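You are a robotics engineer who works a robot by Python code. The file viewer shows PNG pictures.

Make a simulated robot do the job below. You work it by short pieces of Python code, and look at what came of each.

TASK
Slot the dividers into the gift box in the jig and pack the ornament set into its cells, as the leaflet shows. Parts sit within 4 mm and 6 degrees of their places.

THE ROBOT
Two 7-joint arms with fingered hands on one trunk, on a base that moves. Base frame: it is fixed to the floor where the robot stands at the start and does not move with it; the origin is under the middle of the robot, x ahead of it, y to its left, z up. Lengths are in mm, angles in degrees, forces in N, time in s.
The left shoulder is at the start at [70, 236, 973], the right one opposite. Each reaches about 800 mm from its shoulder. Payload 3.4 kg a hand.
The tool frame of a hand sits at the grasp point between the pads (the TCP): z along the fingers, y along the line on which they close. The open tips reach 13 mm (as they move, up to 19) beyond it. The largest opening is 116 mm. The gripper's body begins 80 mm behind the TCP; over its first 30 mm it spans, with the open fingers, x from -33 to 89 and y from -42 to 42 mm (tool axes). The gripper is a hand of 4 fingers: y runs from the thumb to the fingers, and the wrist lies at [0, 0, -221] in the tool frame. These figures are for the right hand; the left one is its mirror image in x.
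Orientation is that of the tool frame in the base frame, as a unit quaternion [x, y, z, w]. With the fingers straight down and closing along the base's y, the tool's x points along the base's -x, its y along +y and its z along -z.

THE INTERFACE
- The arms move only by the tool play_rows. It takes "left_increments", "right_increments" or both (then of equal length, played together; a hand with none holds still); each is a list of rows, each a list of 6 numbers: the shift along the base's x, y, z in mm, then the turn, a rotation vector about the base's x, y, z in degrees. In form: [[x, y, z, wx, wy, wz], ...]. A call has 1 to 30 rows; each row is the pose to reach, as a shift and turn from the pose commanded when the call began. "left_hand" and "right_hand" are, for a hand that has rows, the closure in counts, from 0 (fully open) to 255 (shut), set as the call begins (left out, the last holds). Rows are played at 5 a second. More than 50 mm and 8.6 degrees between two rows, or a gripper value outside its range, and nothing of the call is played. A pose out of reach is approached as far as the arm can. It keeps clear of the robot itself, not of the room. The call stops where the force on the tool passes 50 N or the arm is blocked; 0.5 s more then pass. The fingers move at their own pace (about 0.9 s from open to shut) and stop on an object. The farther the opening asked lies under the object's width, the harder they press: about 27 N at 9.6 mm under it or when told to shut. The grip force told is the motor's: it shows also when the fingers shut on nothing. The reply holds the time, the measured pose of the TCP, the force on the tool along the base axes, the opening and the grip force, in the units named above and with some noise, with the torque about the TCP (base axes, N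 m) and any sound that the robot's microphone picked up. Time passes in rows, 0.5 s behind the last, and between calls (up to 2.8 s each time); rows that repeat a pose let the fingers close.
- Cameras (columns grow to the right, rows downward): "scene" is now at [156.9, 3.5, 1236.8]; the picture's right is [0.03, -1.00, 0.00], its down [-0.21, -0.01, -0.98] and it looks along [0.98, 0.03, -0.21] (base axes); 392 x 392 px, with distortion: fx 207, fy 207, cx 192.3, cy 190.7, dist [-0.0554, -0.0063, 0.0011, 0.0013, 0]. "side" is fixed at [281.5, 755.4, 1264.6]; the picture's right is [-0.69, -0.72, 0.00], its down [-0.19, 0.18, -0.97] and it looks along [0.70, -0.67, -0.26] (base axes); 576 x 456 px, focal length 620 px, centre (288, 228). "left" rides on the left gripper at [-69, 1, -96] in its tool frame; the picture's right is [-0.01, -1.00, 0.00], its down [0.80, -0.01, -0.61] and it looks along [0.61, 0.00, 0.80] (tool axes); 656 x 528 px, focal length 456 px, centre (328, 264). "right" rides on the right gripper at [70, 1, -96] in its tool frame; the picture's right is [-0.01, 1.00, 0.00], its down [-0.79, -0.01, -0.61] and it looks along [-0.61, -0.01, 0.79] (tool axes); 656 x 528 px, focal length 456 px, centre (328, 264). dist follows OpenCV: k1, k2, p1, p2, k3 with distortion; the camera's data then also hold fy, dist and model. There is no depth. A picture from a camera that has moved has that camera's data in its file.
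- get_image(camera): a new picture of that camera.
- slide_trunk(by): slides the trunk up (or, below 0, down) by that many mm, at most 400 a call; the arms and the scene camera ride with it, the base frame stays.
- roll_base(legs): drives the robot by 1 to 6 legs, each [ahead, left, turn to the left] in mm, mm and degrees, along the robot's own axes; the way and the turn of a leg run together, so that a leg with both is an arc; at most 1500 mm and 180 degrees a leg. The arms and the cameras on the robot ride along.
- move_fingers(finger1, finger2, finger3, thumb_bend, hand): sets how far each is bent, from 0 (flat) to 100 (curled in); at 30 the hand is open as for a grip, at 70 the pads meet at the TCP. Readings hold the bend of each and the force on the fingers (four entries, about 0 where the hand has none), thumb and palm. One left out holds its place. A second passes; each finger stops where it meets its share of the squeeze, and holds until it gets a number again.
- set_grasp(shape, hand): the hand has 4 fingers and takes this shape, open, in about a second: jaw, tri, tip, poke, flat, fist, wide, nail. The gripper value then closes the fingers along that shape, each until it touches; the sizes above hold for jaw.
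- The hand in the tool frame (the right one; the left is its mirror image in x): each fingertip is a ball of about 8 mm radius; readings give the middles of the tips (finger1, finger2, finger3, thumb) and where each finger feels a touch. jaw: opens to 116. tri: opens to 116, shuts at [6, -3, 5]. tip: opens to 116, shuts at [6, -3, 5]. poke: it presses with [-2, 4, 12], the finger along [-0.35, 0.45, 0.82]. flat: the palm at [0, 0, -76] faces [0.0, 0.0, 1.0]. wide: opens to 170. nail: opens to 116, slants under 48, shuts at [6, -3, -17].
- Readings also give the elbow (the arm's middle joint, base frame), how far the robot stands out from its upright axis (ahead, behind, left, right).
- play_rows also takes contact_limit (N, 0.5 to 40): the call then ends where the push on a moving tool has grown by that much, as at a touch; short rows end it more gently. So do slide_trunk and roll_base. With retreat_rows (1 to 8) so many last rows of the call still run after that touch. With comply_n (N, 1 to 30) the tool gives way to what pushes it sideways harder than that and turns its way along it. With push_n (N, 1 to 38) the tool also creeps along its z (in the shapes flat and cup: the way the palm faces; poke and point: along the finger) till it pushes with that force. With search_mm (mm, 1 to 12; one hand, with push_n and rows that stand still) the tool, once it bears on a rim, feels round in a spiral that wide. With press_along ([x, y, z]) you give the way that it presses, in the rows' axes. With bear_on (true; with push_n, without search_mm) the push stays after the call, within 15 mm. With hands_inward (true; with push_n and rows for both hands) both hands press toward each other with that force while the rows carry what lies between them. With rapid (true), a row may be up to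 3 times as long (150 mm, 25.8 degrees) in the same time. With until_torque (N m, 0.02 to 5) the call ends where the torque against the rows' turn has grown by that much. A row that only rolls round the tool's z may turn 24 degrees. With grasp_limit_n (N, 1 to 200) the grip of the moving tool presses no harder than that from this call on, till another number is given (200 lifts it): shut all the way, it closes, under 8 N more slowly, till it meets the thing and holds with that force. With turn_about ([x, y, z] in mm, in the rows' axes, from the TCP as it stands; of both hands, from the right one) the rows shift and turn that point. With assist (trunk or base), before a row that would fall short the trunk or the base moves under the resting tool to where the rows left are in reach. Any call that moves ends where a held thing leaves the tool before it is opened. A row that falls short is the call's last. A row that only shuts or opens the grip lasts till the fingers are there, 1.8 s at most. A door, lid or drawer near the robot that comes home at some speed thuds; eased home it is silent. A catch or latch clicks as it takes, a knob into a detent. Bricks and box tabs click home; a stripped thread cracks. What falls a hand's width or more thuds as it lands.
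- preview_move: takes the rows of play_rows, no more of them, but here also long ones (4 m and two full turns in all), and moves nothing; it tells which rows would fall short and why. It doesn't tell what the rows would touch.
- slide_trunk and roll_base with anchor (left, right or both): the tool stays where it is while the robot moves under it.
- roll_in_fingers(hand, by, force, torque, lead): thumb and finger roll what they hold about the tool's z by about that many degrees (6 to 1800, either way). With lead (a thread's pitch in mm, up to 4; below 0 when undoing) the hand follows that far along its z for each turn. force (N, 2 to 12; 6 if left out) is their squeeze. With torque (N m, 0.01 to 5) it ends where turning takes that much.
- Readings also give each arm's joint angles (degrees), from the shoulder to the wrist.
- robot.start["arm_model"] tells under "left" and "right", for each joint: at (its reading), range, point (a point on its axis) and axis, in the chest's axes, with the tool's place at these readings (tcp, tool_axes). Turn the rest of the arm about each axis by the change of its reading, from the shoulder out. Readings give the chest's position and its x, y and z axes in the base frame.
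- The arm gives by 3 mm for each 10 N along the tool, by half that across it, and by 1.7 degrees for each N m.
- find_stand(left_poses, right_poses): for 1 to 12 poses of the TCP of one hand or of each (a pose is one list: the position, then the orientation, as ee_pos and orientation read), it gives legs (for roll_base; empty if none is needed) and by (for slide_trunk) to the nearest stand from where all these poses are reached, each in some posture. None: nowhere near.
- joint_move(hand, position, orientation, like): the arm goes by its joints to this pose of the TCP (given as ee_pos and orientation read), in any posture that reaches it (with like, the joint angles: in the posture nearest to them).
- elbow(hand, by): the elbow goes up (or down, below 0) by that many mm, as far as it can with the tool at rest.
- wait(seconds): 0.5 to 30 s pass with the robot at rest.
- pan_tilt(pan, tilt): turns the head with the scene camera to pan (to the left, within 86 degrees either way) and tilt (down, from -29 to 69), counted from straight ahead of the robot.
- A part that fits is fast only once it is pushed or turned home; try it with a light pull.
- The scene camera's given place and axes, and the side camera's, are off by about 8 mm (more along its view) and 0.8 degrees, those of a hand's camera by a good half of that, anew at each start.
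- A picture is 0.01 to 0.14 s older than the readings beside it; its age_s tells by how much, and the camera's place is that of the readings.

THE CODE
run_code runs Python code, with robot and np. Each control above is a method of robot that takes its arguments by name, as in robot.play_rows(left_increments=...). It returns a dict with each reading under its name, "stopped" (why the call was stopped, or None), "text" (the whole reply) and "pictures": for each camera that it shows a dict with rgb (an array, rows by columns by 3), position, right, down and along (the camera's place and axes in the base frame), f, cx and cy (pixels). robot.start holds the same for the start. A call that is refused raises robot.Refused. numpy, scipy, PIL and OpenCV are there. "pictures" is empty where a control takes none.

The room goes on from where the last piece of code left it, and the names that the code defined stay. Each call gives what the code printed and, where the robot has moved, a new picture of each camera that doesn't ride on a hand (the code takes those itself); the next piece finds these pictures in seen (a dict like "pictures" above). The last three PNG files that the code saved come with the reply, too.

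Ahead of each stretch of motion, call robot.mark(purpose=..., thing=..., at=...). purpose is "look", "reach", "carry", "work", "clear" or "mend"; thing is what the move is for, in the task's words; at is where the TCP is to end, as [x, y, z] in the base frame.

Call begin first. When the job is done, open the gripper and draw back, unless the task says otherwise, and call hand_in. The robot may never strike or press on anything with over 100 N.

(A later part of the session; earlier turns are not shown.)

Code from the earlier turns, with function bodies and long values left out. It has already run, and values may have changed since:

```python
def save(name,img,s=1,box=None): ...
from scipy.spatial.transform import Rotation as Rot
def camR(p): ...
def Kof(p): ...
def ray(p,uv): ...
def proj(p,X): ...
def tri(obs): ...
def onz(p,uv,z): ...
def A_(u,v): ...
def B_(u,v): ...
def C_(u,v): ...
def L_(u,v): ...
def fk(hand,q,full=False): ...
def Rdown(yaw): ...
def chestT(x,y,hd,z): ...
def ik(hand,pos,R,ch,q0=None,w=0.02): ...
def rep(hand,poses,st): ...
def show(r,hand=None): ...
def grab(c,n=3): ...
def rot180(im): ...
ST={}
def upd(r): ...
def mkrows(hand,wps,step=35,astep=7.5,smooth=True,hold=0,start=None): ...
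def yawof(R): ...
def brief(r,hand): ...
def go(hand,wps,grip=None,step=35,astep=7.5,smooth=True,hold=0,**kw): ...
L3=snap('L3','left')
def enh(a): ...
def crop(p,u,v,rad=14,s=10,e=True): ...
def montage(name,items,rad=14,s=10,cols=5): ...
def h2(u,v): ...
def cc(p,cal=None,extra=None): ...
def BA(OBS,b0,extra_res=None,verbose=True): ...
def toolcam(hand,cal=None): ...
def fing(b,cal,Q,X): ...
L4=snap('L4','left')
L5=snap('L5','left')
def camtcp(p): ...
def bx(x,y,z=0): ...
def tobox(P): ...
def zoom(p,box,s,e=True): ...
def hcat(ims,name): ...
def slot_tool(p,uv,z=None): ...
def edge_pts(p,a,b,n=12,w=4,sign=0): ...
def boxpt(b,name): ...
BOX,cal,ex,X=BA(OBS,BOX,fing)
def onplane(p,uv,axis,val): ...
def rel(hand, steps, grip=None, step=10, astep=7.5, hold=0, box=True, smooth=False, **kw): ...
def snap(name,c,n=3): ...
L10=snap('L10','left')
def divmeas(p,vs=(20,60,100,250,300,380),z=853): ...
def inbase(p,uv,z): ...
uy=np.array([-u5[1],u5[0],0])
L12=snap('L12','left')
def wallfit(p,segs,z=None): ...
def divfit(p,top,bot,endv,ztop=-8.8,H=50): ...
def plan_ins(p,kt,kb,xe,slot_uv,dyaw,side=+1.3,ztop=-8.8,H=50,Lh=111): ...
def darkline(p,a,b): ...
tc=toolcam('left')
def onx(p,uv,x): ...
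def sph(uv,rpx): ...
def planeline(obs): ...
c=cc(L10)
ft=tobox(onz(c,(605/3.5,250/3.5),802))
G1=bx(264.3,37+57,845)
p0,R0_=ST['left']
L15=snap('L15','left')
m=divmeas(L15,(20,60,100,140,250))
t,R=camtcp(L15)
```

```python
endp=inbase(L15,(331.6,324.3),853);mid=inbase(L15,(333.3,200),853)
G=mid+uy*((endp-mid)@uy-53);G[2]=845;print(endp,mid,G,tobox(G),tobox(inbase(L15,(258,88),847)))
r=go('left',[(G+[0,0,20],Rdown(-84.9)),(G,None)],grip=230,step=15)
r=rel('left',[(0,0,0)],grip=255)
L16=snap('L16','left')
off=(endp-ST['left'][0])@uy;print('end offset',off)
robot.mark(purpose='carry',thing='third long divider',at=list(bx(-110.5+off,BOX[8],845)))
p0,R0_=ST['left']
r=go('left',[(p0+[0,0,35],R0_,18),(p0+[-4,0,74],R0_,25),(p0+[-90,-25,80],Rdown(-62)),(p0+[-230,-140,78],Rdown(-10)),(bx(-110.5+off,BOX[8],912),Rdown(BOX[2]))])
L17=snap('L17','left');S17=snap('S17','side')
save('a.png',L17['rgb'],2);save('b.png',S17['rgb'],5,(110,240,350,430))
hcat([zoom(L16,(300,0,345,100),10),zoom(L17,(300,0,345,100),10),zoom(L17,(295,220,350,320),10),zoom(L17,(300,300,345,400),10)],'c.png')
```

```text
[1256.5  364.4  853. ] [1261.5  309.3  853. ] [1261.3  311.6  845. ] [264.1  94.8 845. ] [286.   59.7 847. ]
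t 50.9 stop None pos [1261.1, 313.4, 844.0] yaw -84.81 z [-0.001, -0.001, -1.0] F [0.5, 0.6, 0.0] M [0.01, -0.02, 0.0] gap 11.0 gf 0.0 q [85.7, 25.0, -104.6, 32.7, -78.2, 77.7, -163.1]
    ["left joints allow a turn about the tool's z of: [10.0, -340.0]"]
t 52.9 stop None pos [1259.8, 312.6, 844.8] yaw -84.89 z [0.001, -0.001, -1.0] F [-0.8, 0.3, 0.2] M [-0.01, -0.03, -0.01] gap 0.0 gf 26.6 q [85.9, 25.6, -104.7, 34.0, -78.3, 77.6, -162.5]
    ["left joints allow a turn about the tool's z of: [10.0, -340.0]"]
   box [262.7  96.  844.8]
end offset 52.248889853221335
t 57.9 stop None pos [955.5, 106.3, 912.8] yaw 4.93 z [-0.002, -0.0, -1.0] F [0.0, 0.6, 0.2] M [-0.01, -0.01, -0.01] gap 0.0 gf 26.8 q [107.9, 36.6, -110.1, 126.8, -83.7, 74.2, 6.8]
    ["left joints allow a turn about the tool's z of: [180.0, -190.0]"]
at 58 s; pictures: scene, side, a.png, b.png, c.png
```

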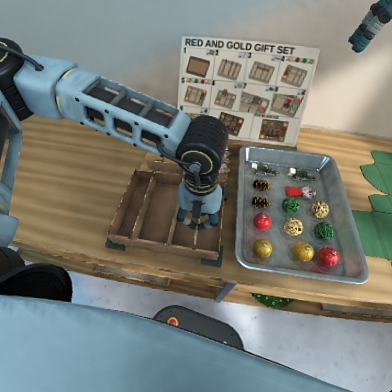

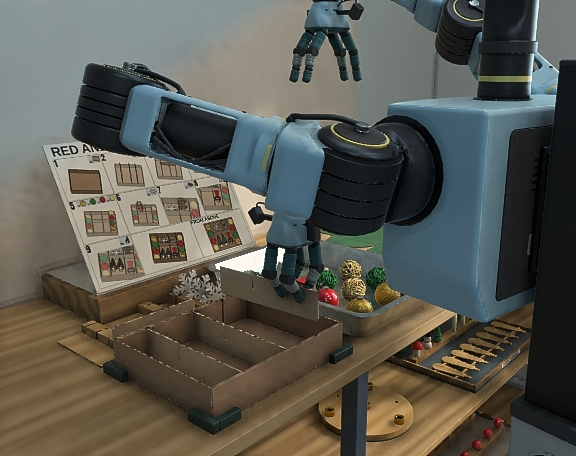

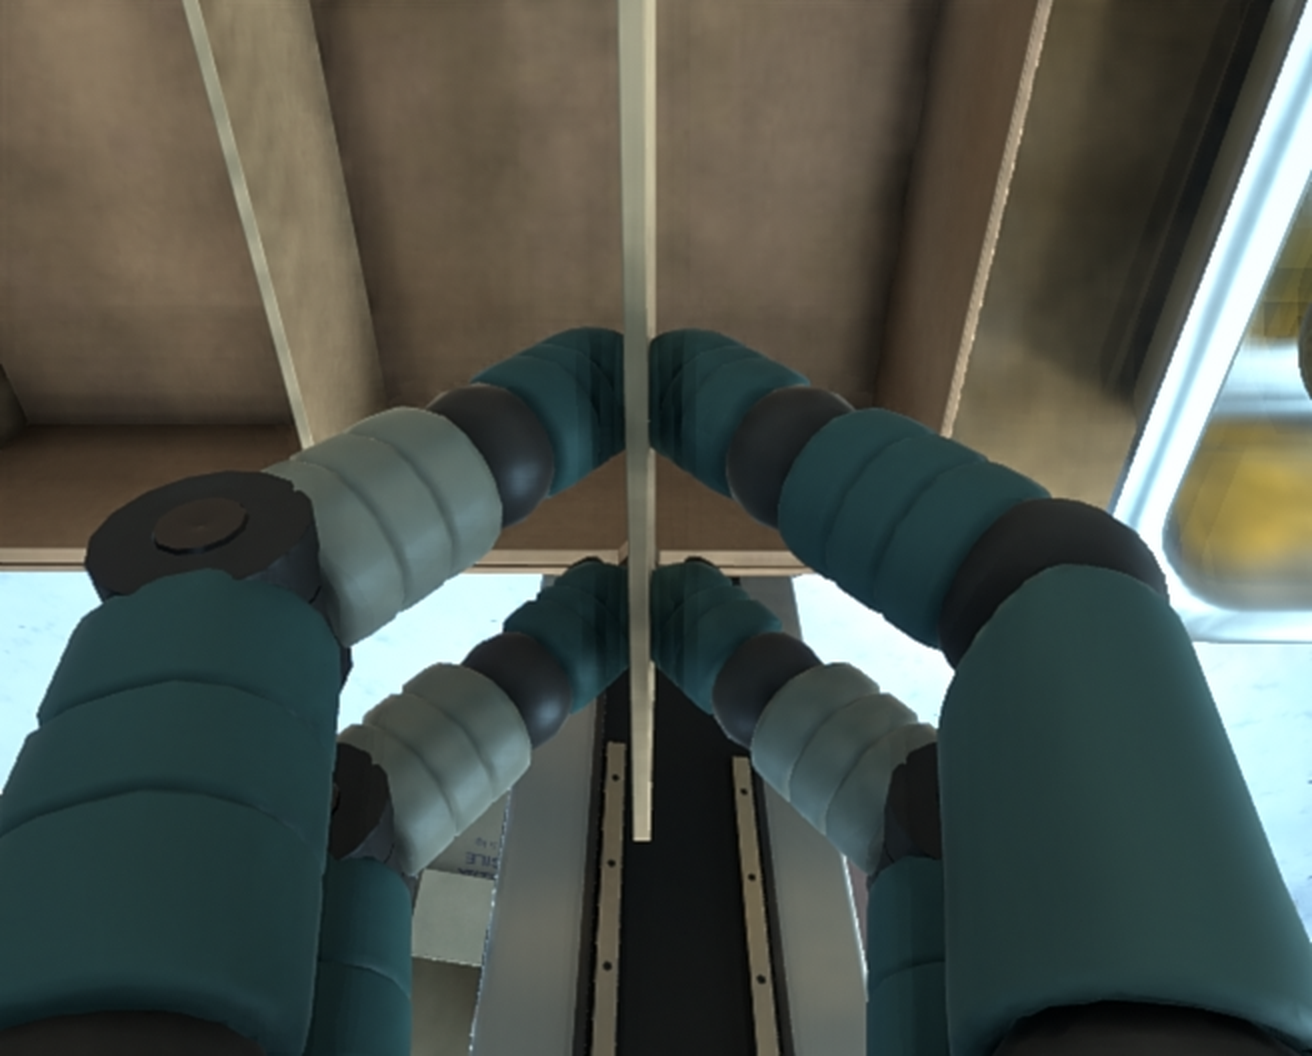

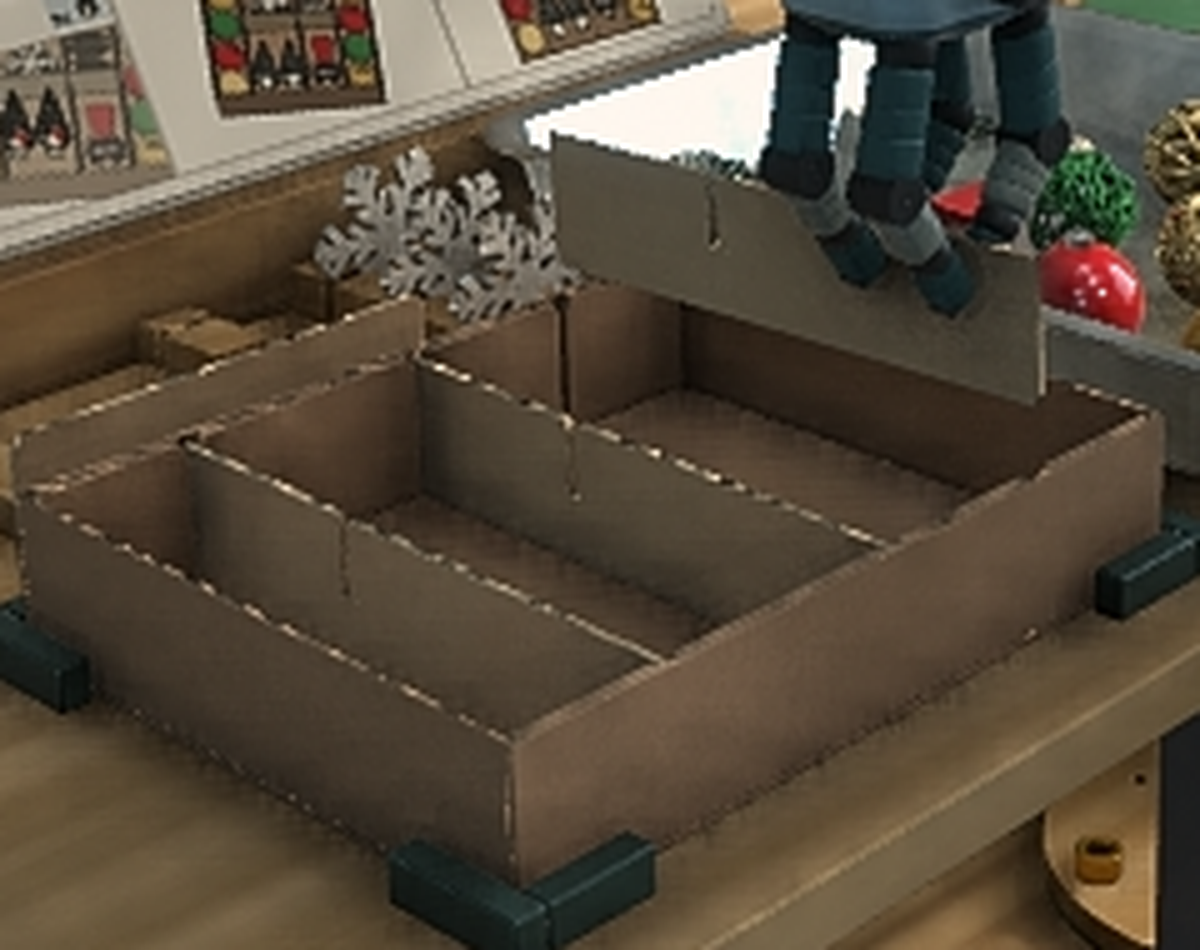

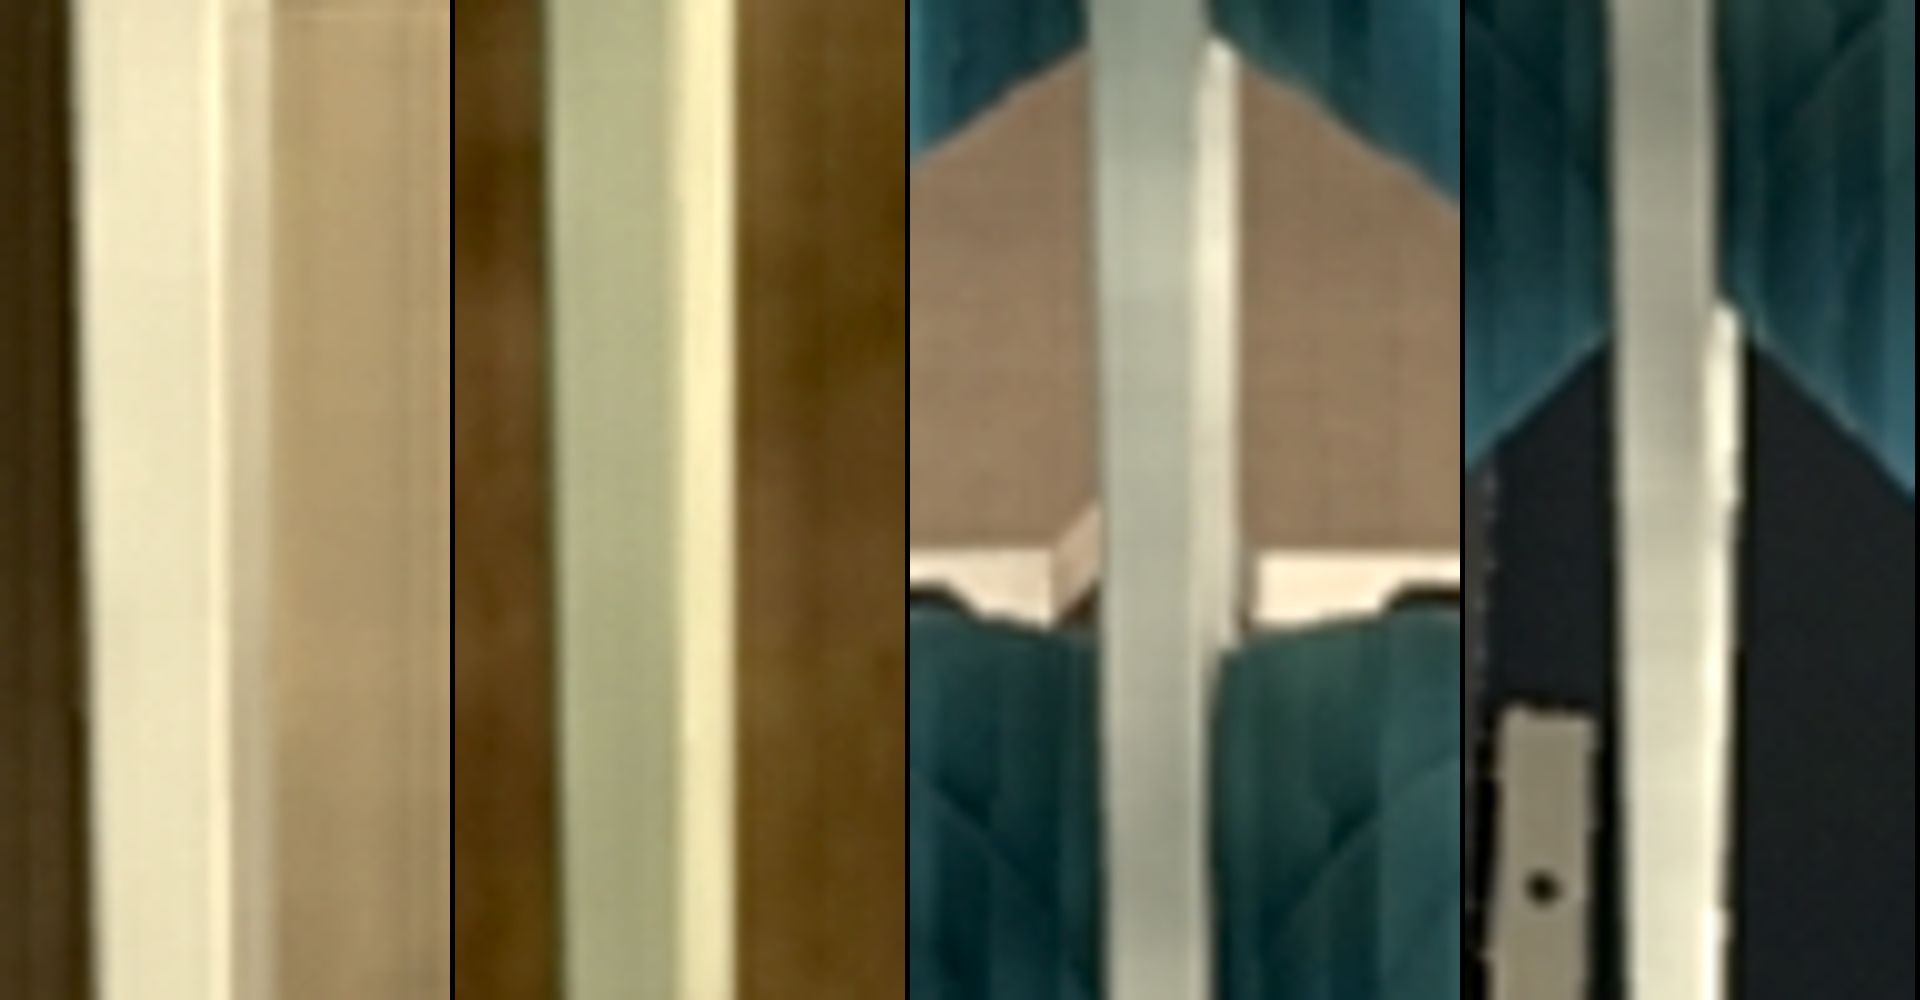

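```python
dy_,x0=wallfit(L17,[((3,273.5),(40,273.5),5),((252,274),(285,274),4),((355,274.5),(390,274.5),4)])
c=cc(L17)
e=edge_pts(L17,(92,5),(150,215),6,3,-1);print(tobox(np.array([onz(c,q,852) for q in e]))[:,:2].T)
e=edge_pts(L17,(524,5),(476,212),6,3,1);print(tobox(np.array([onz(c,q,BOX[3]) for q in e]))[:,:2].T)
kt,kb,xe=divfit(L17,[(315.1,2),(316.3,98),(318.2,230),(319.4,310),(320.6,415)],[(327.5,2),(327.5,98),(327.4,240),(327.4,270),(327.2,335)],420)
print(plan_ins(L17,kt,kb,xe,(319.2,278.2),dy_))
cs=cc(S17);t,R=camtcp(L17)
for nm,a,b in(('near end',(318.3,296),(318,316)),('far end',(220.3,270),(221,288)),('bottom',(230,295.5),(312,319))):
    e=edge_pts(S17,a,b,6,1.5);print(nm,np.array([onplane(cs,q,1,tobox(t)[1]+2) for q in e]).T)
print(onplane(cs,(222.3,299.5),1,BOX[8]))
```

```text
wall x [-107.9 -107.9 -107.9 -107.9 -107.9 -108.1 -108.1 -108.1 -108.1 -108.2 -108.2 -108.2 -108.3] y [  56.    52.    48.    44.    40.   -51.4  -56.1  -60.9  -65.6  -95.9 -100.9 -105.9 -111. ] dyaw -0.13
[[ -6.5 -18.2 -31.2 -45.7 -62.  -80.3]
 [-12.7 -12.7 -12.6 -12.6 -12.5 -12.3]]
[[  -5.9  -17.2  -29.7  -43.6  -59.2  -76.7]
 [-142.2 -142.3 -142.2 -142.2 -142.1 -141.9]]
top [0.0009, 0.7286] bot [0.0009, -1.3048] end x 56.84096335559329
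tcp [-58.2 -82.6 912.9]
top near/far [-115.   -81.9  921.8] [107.  -81.8 921.2]
bot near/far [-115.2  -82.6  871.8] [106.8 -82.5 871.2]
slots [-110.   -80.4  854.9] [110.4 -80.9 854.9]
rx 0.82 rz -0.16 shift [  4.3   1.5 -16.6]
(np.float64(0.8160707775993111), np.float64(-0.16022217645193473), array([  4.3,   1.5, -16.6]))
near end [[-111.1 -114.4 -109.9 -113.2 -113.4 -113.4]
 [ -80.6  -80.6  -80.6  -80.6  -80.6  -80.6]
 [ 918.7  912.9  905.1  899.3  892.7  886. ]]
far end [[113.6 113.8 113.5 111.8 112.8 113.3]
 [-80.6 -80.6 -80.6 -80.6 -80.6 -80.6]
 [910.3 903.5 896.8 890.4 883.3 876.3]]
bottom [[ 89.   46.8   7.6 -29.8 -65.5 -99.7]
 [-80.6 -80.6 -80.6 -80.6 -80.6 -80.6]
 [866.4 870.7 872.2 873.5 874.8 876.2]]
[108.2 -80.  855.8]
at 58 s; pictures: none, as the robot has not moved
```

```python
for p in(L16,L17):
    g=p['rgb'].astype(float).mean(2);print(g[405:425,319:323].mean(1).astype(int))
tc=toolcam('left');E0=np.array([52.5,0.8,-8.3])
for th in(0,1,2,2.5,3):
    q=np.array([0,0,4.5])+Rot.from_euler('y',th,degrees=True).apply(E0-[0,0,4.5]);print(th,q,proj(tc,q))
e=edge_pts(S17,(224,268.6),(258,275),8,1.5);print('top',np.array([onplane(cs,q,1,-80.6) for q in e]).T)
e=edge_pts(S17,(250,301),(315,320.3),8,1.5);print('bot',np.array([onplane(cs,q,1,-80.6) for q in e]).T)
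e=edge_pts(S17,(199,314.5),(282,348),8,1.5,1);print('top of 2nd',np.array([onplane(cs,q,1,-12.7) for q in e]).T)
save('a.png',L16['rgb'],2)
```

```text
[ 97  97  97  99  99  99  99 100 101 103 103 102  93  99 100  98  99  99  99 100]
[150 151 152 155 154 154 153 153 154 155 156 156 156 165 181  91  11  15  16  17]
0 [52.5  0.8 -8.3] [320.6 410.6]
1 [52.3  0.8 -9.2] [320.5 412.6]
2 [ 52.    0.8 -10.1] [320.5 414.6]
2.5 [ 51.9   0.8 -10.6] [320.5 415.6]
3 [ 51.8   0.8 -11. ] [320.4 416.6]
top [[101.   88.5  76.4  64.4  52.3  41.2  28.6  17.1]
 [-80.6 -80.6 -80.6 -80.6 -80.6 -80.6 -80.6 -80.6]
 [918.6 919.7 919.8 920.3 921.7 920.3 924.9 925.9]]
bot [[  38.2   15.9   -5.8  -26.9  -47.4  -67.4  -87.  -105.9]
 [ -80.6  -80.6  -80.6  -80.6  -80.6  -80.6  -80.6  -80.6]
 [ 871.   871.8  872.7  873.5  874.3  874.9  875.8  876.3]]
top of 2nd [[ 91.9  61.7  32.6   5.4 -22.7 -48.9 -74.2 -98.7]
 [-12.7 -12.7 -12.7 -12.7 -12.7 -12.7 -12.7 -12.7]
 [855.3 855.1 854.9 852.8 854.5 854.3 854.1 853.9]]
at 58 s; pictures: a.png
```

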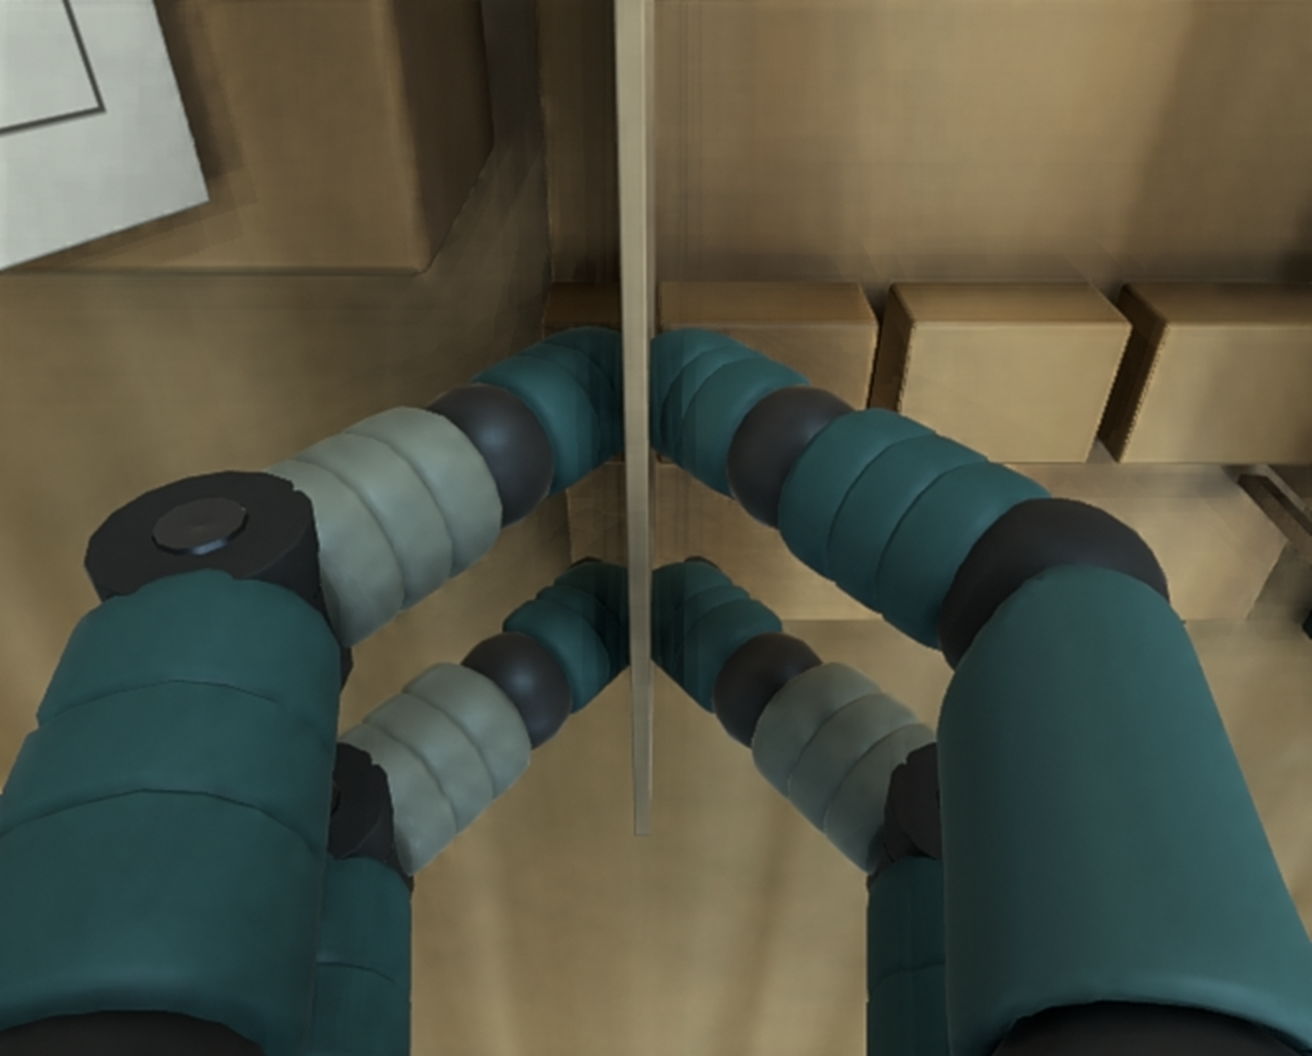

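```python
c_=(0.8,-2.1,-.15)
r=rel('left',[(0,1.5,-7)+c_,(0,1.5,-31)+c_],step=6,astep=1.5,contact_limit=3)
L18=snap('L18','left');S18=snap('S18','side')
hcat([zoom(L18,(240,250,420,450),4),zoom(S18,(200,260,350,380),7)],'a.png')
```

```text
t 60.1 stop stopped in row 6 (left hand): the force on the tool changed by as much as was asked; the commanded pose now lies on the row's line, as far along as the tool got pos [954.9, 110.5, 885.3] yaw 5.02 z [0.051, 0.022, -0.998] F [-0.8, 0.2, 1.6] M [0.05, -0.3, 0.03] gap 0.0 gf 26.5 q [105.8, 35.0, -113.6, 128.2, -91.7, 72.4, 11.3]
    ["left joints allow a turn about the tool's z of: [180.0, -160.0]", "stopped in row 6 (left hand): the force on the tool changed by as much as was asked; the commanded pose now lies on the row's line, as far along as the tool got"]
   box [-58.7 -78.6 885.3]
at 60 s; pictures: scene, side, a.png
```

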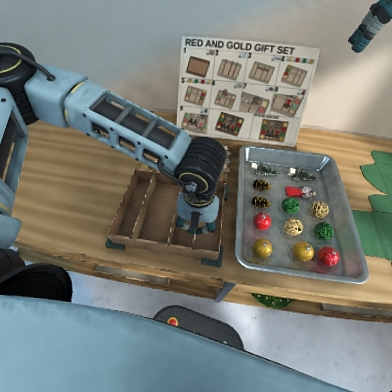

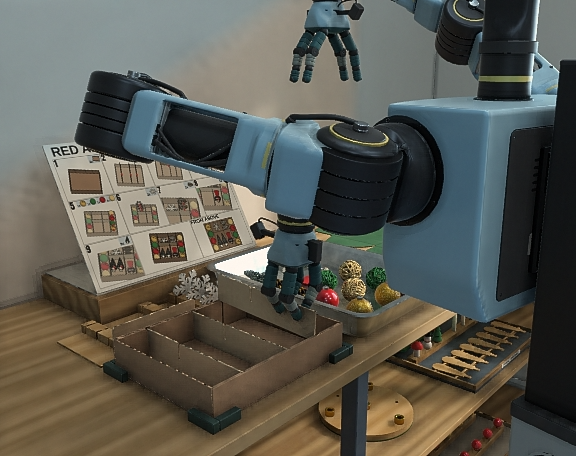

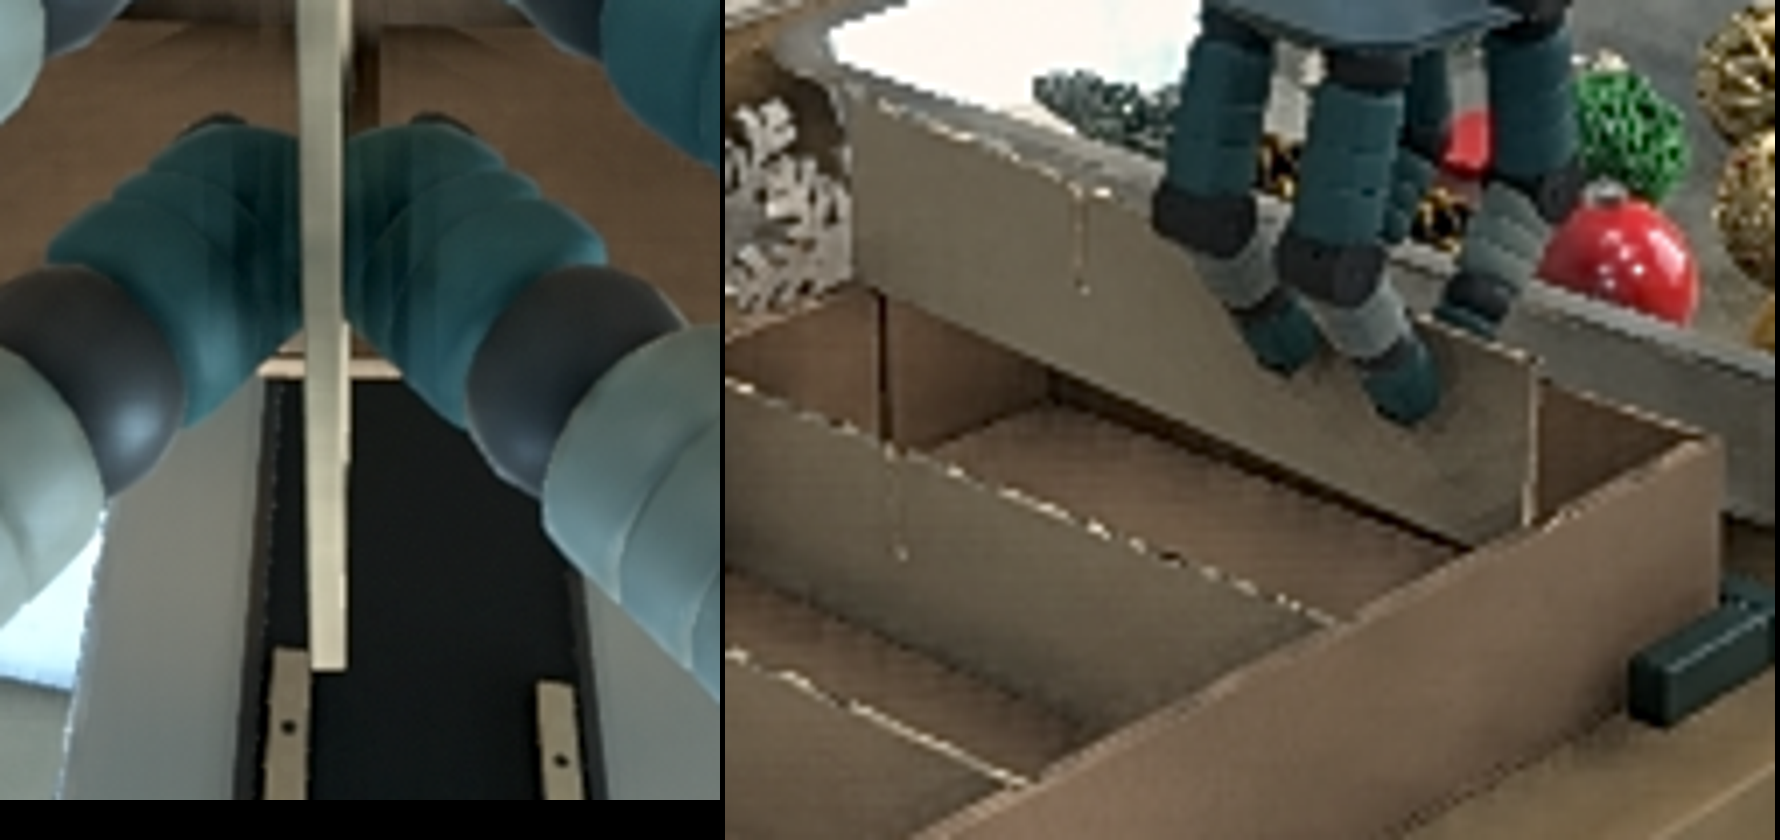

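```python
t,R=camtcp(L18);print(tobox(t),yawof(R),R.as_matrix()[:,2].round(4).tolist())
save('a.png',L18['rgb'],2)
hcat([zoom(S17,(205,260,245,325),13),zoom(S18,(205,260,245,325),13)],'b.png')
```

```text
[-58.6 -78.7 884.9] 5.210430414443201 [0.0531, 0.0215, -0.9984]
at 60 s; pictures: a.png, b.png
```

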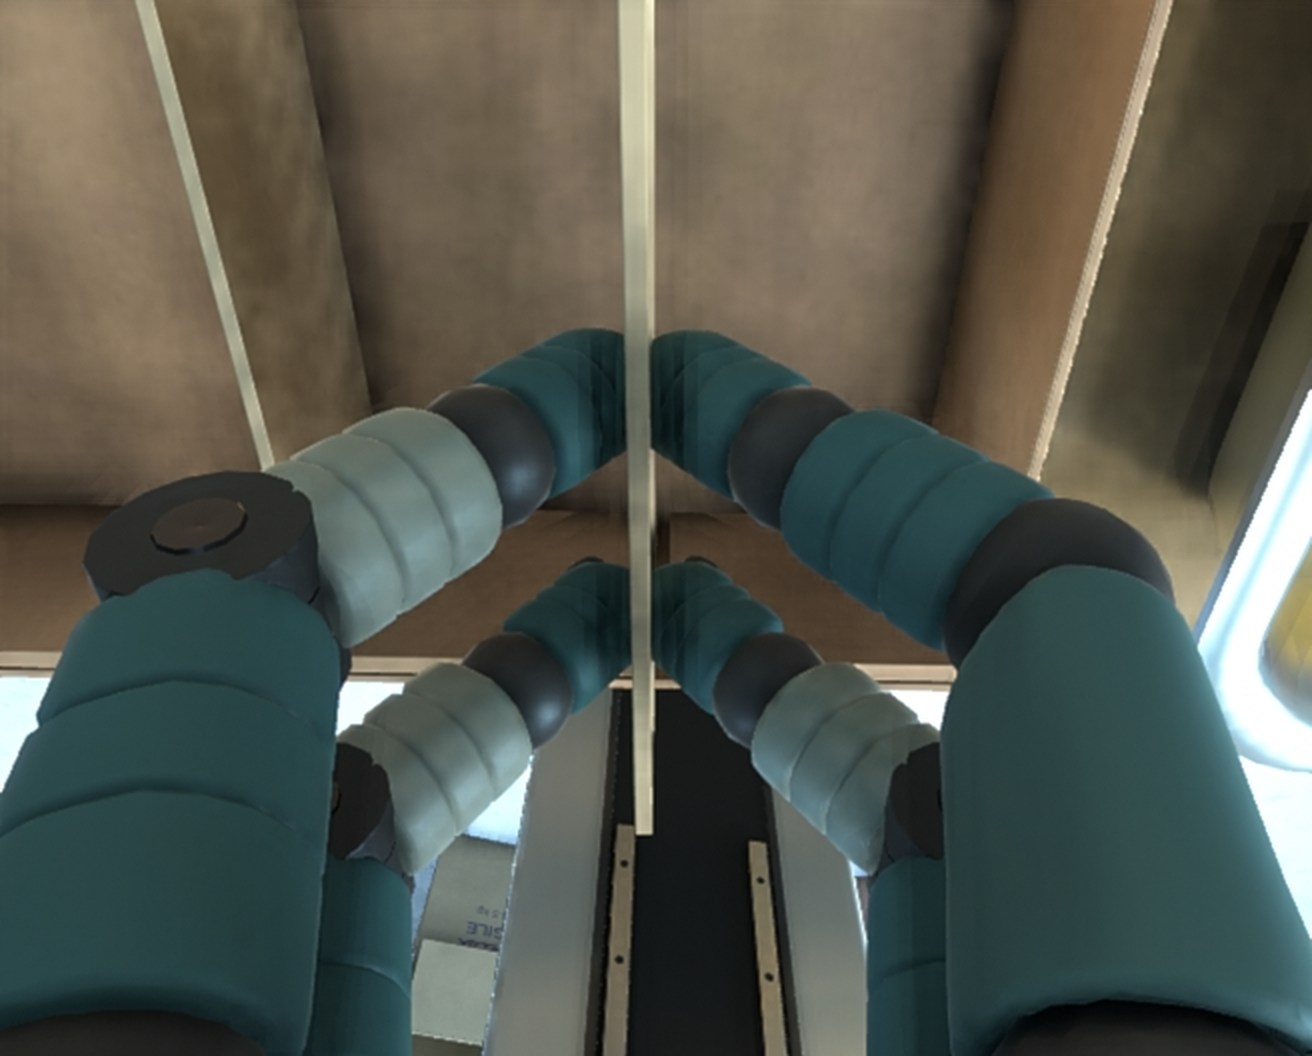

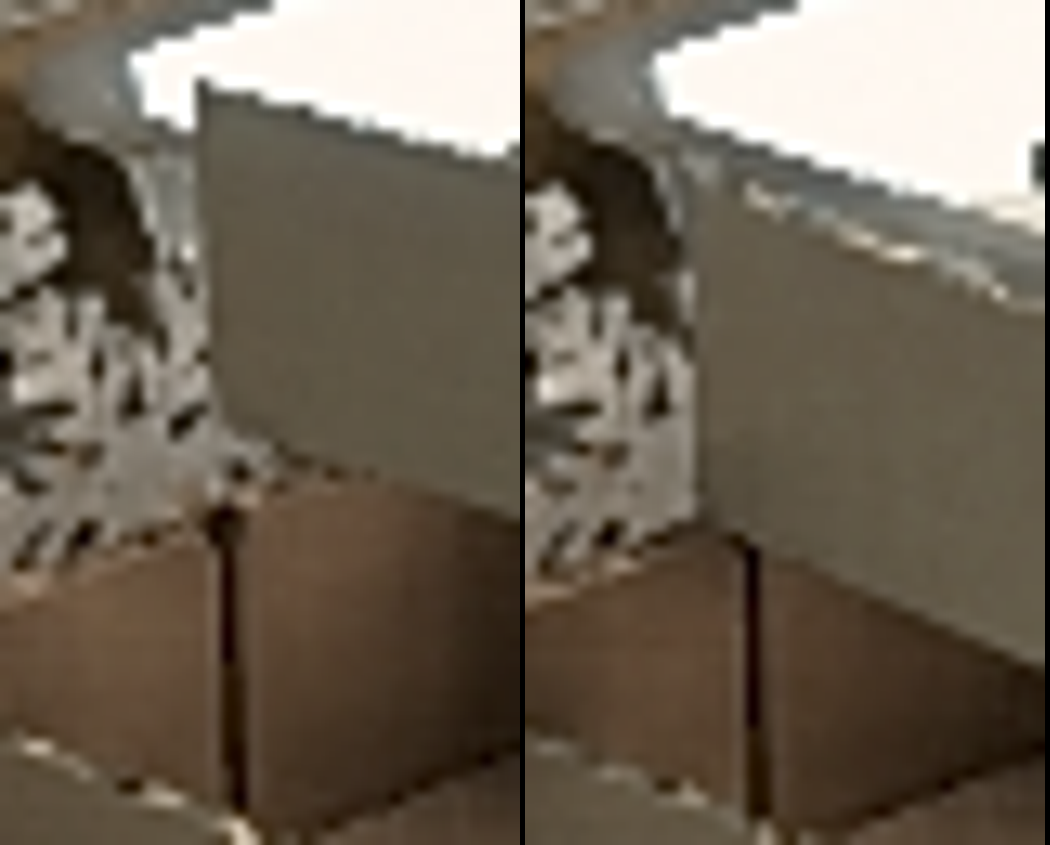

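```python
c=cc(L18)
e=edge_pts(L18,(68,5),(130,228),5,3,-1);print(tobox(np.array([onz(c,q,852) for q in e]))[:,:2].T)
e=edge_pts(L18,(585,5),(521,232),5,3,1);print(tobox(np.array([onz(c,q,BOX[3]) for q in e]))[:,:2].T)
dy_,x0=wallfit(L18,[((3,325.5),(25,325.5),3),((182,328),(205,328),3),((440,332),(468,332.5),3)])
robot.mark(purpose='mend',thing='third long divider',at=list(bx(-59,-81,880)))
r=rel('left',[(-1,-2,5),(-1,-2.5,6),(-1,-2.5,0),(-1,-2.5,-8)],step=4,contact_limit=3)
L19=snap('L19','left');S19=snap('S19','side')
hcat([zoom(L19,(240,250,420,450),4),zoom(S19,(200,260,350,380),7)],'a.png')
```

```text
[[ -1.8 -15.1 -30.2 -47.4 -67.4]
 [-12.8 -12.8 -12.8 -12.8 -12.7]]
[[  -0.8  -13.8  -28.6  -45.6  -65.2]
 [-142.9 -142.8 -142.8 -142.8 -142.5]]
wall x [-109.1 -109.1 -109.1 -109.  -109.1 -109.1 -109.  -109.  -109.1] y [  44.8   40.5   36.2  -24.2  -28.6  -33.  -122.5 -127.8 -133.1] dyaw 0.02
t 61.9 stop None pos [954.5, 108.4, 876.5] yaw 5.15 z [0.033, 0.016, -0.999] F [0.1, 0.3, 0.2] M [0.02, 0.03, 0.0] gap 0.0 gf 27.5 q [104.3, 34.7, -114.1, 127.5, -92.2, 71.5, 11.0]
    ["left joints allow a turn about the tool's z of: [180.0, -160.0]"]
   box [-59.3 -80.7 876.5]
at 62 s; pictures: scene, side, a.png
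```

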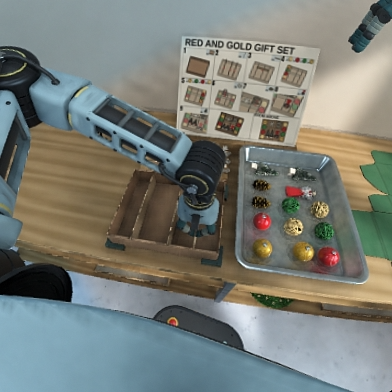

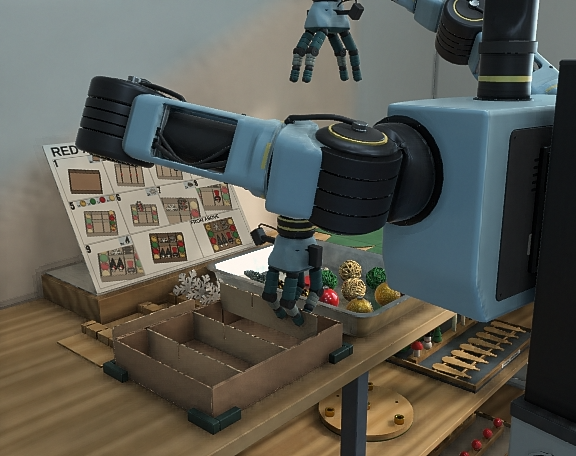

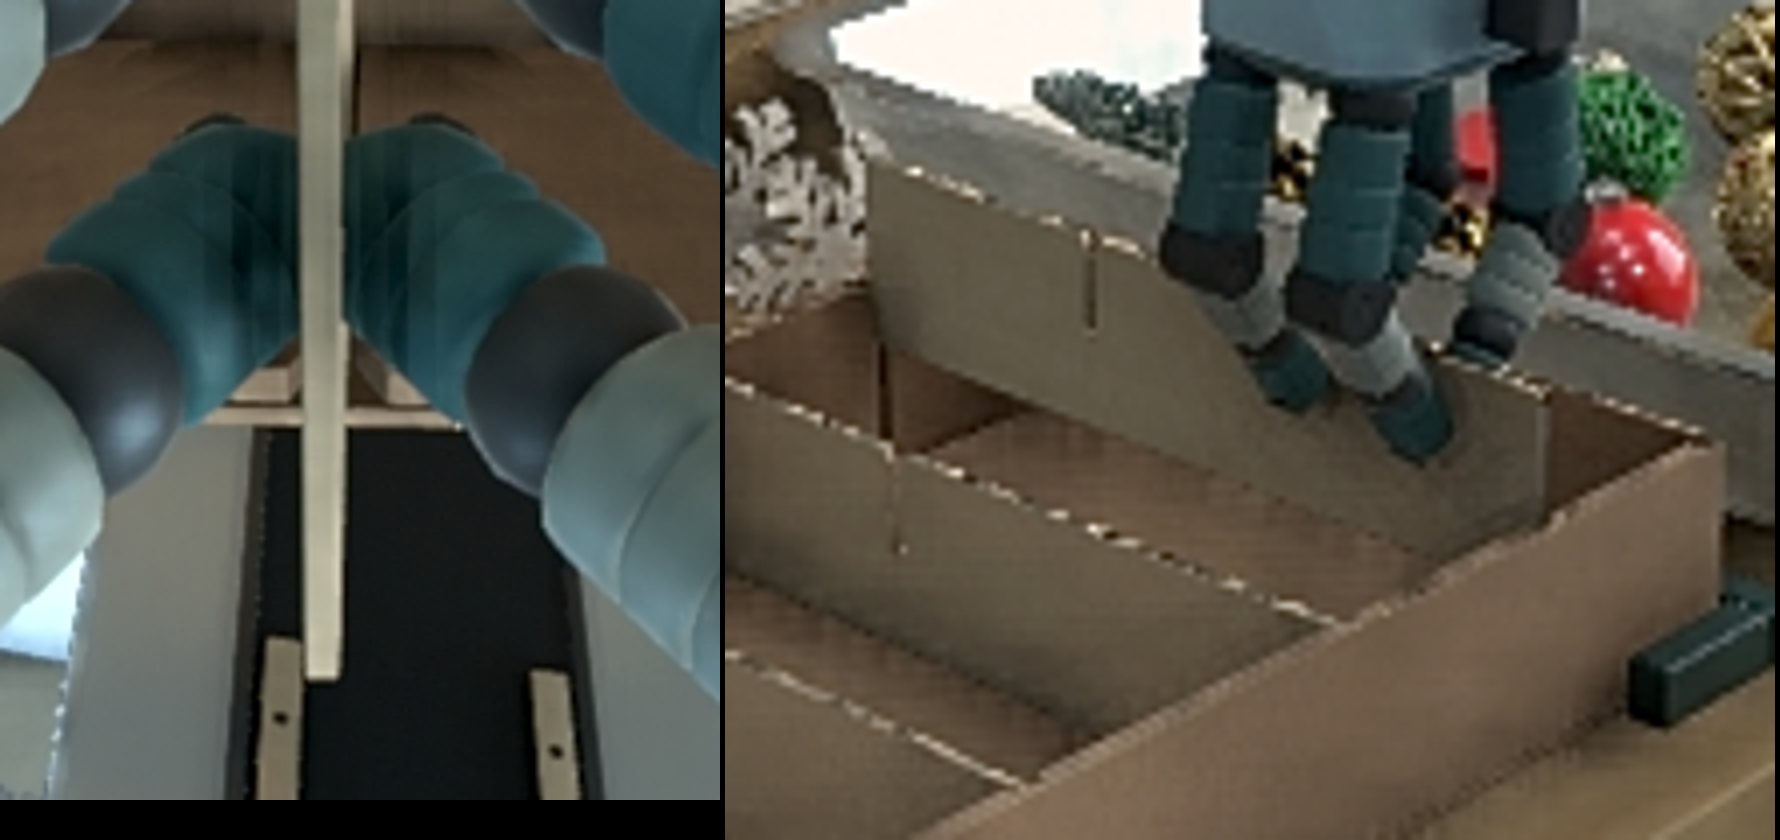

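```python
robot.mark(purpose='work',thing='third long divider',at=list(bx(-59,BOX[8],842)))
r=rel('left',[(0,0,-30),(0,0,-33),(0,0,-36),(0,0,-38)],step=5,contact_limit=5)
L20=snap('L20','left');S20=snap('S20','side')
hcat([zoom(L20,(240,300,420,500),4),zoom(S20,(200,260,350,380),7)],'a.png')
```

```text
t 64.4 stop stopped in row 8 (left hand): the force on the tool changed by as much as was asked; the commanded pose now lies on the row's line, as far along as the tool got pos [954.6, 108.1, 842.0] yaw 5.14 z [0.033, 0.018, -0.999] F [0.2, 0.7, 2.9] M [0.01, 0.02, 0.0] gap 0.0 gf 26.7 q [100.2, 32.9, -117.0, 125.4, -97.6, 68.8, 12.4]
    ["left joints allow a turn about the tool's z of: [180.0, -160.0]", "stopped in row 8 (left hand): the force on the tool changed by as much as was asked; the commanded pose now lies on the row's line, as far along as the tool got"]
   box [-59.3 -81.  842. ]
at 64 s; pictures: scene, side, a.png
```

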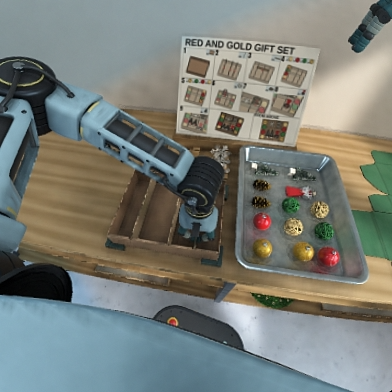

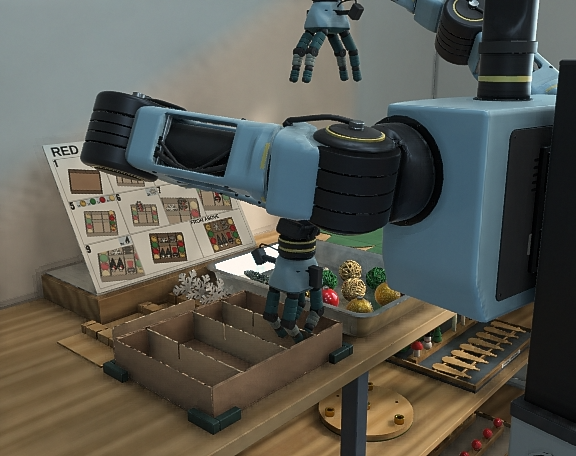

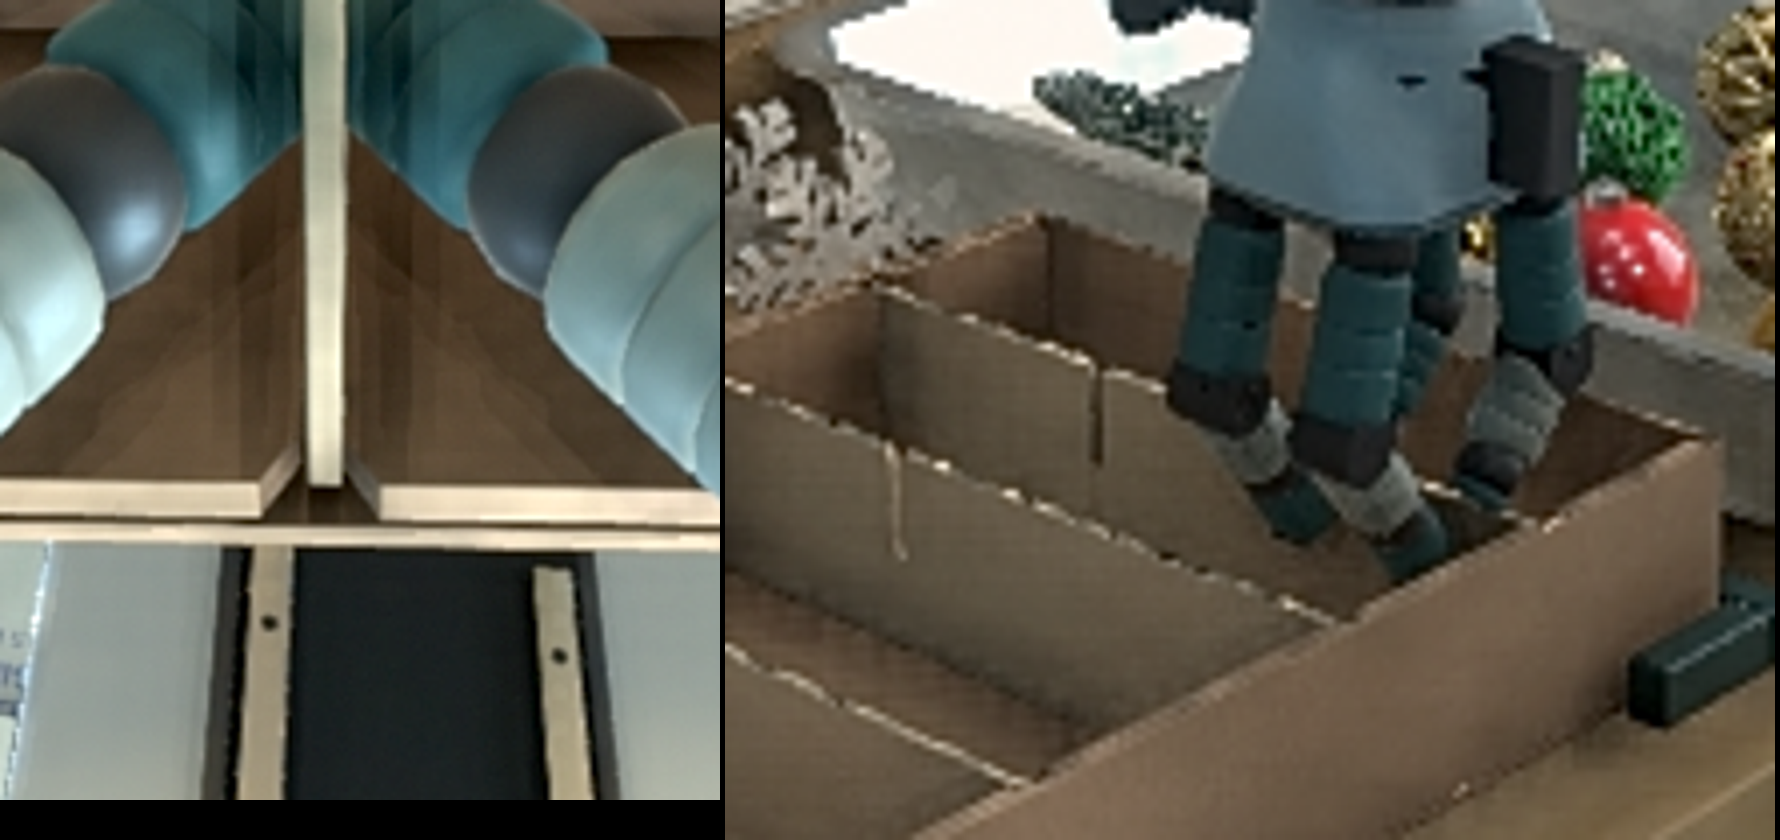

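```python
hcat([zoom(L15,(550,150,656,290),6),zoom(L10,(480,50,580,150),6),zoom(L5,(410,100,490,190),6)],'a.png')
print('x end',tobox(X['x']))
c=cc(L12)
print('notch in 1st (L12)',[tobox(onz(c,h2(*q),852.5)) for q in((77,131),(93,175))], onplane(c,h2(156,116),1,79.7))
c=cc(L4)
print('notch lips in rack',[tobox(onz(c,h2(*q),853)) for q in((643.5,186),(643.5,233),(644,809))])
```

```text
x end [155.7 114.5 852.6]
notch in 1st (L12) [array([ 34.3,  79.6, 852.5]), array([ 27.4,  79.5, 852.5])] [ 30.6  79.7 825.9]
notch lips in rack [array([192.7,   2.6, 853. ]), array([192.7,   9.3, 853. ]), array([192.9, 147. , 853. ])]
at 64 s; pictures: a.png
```

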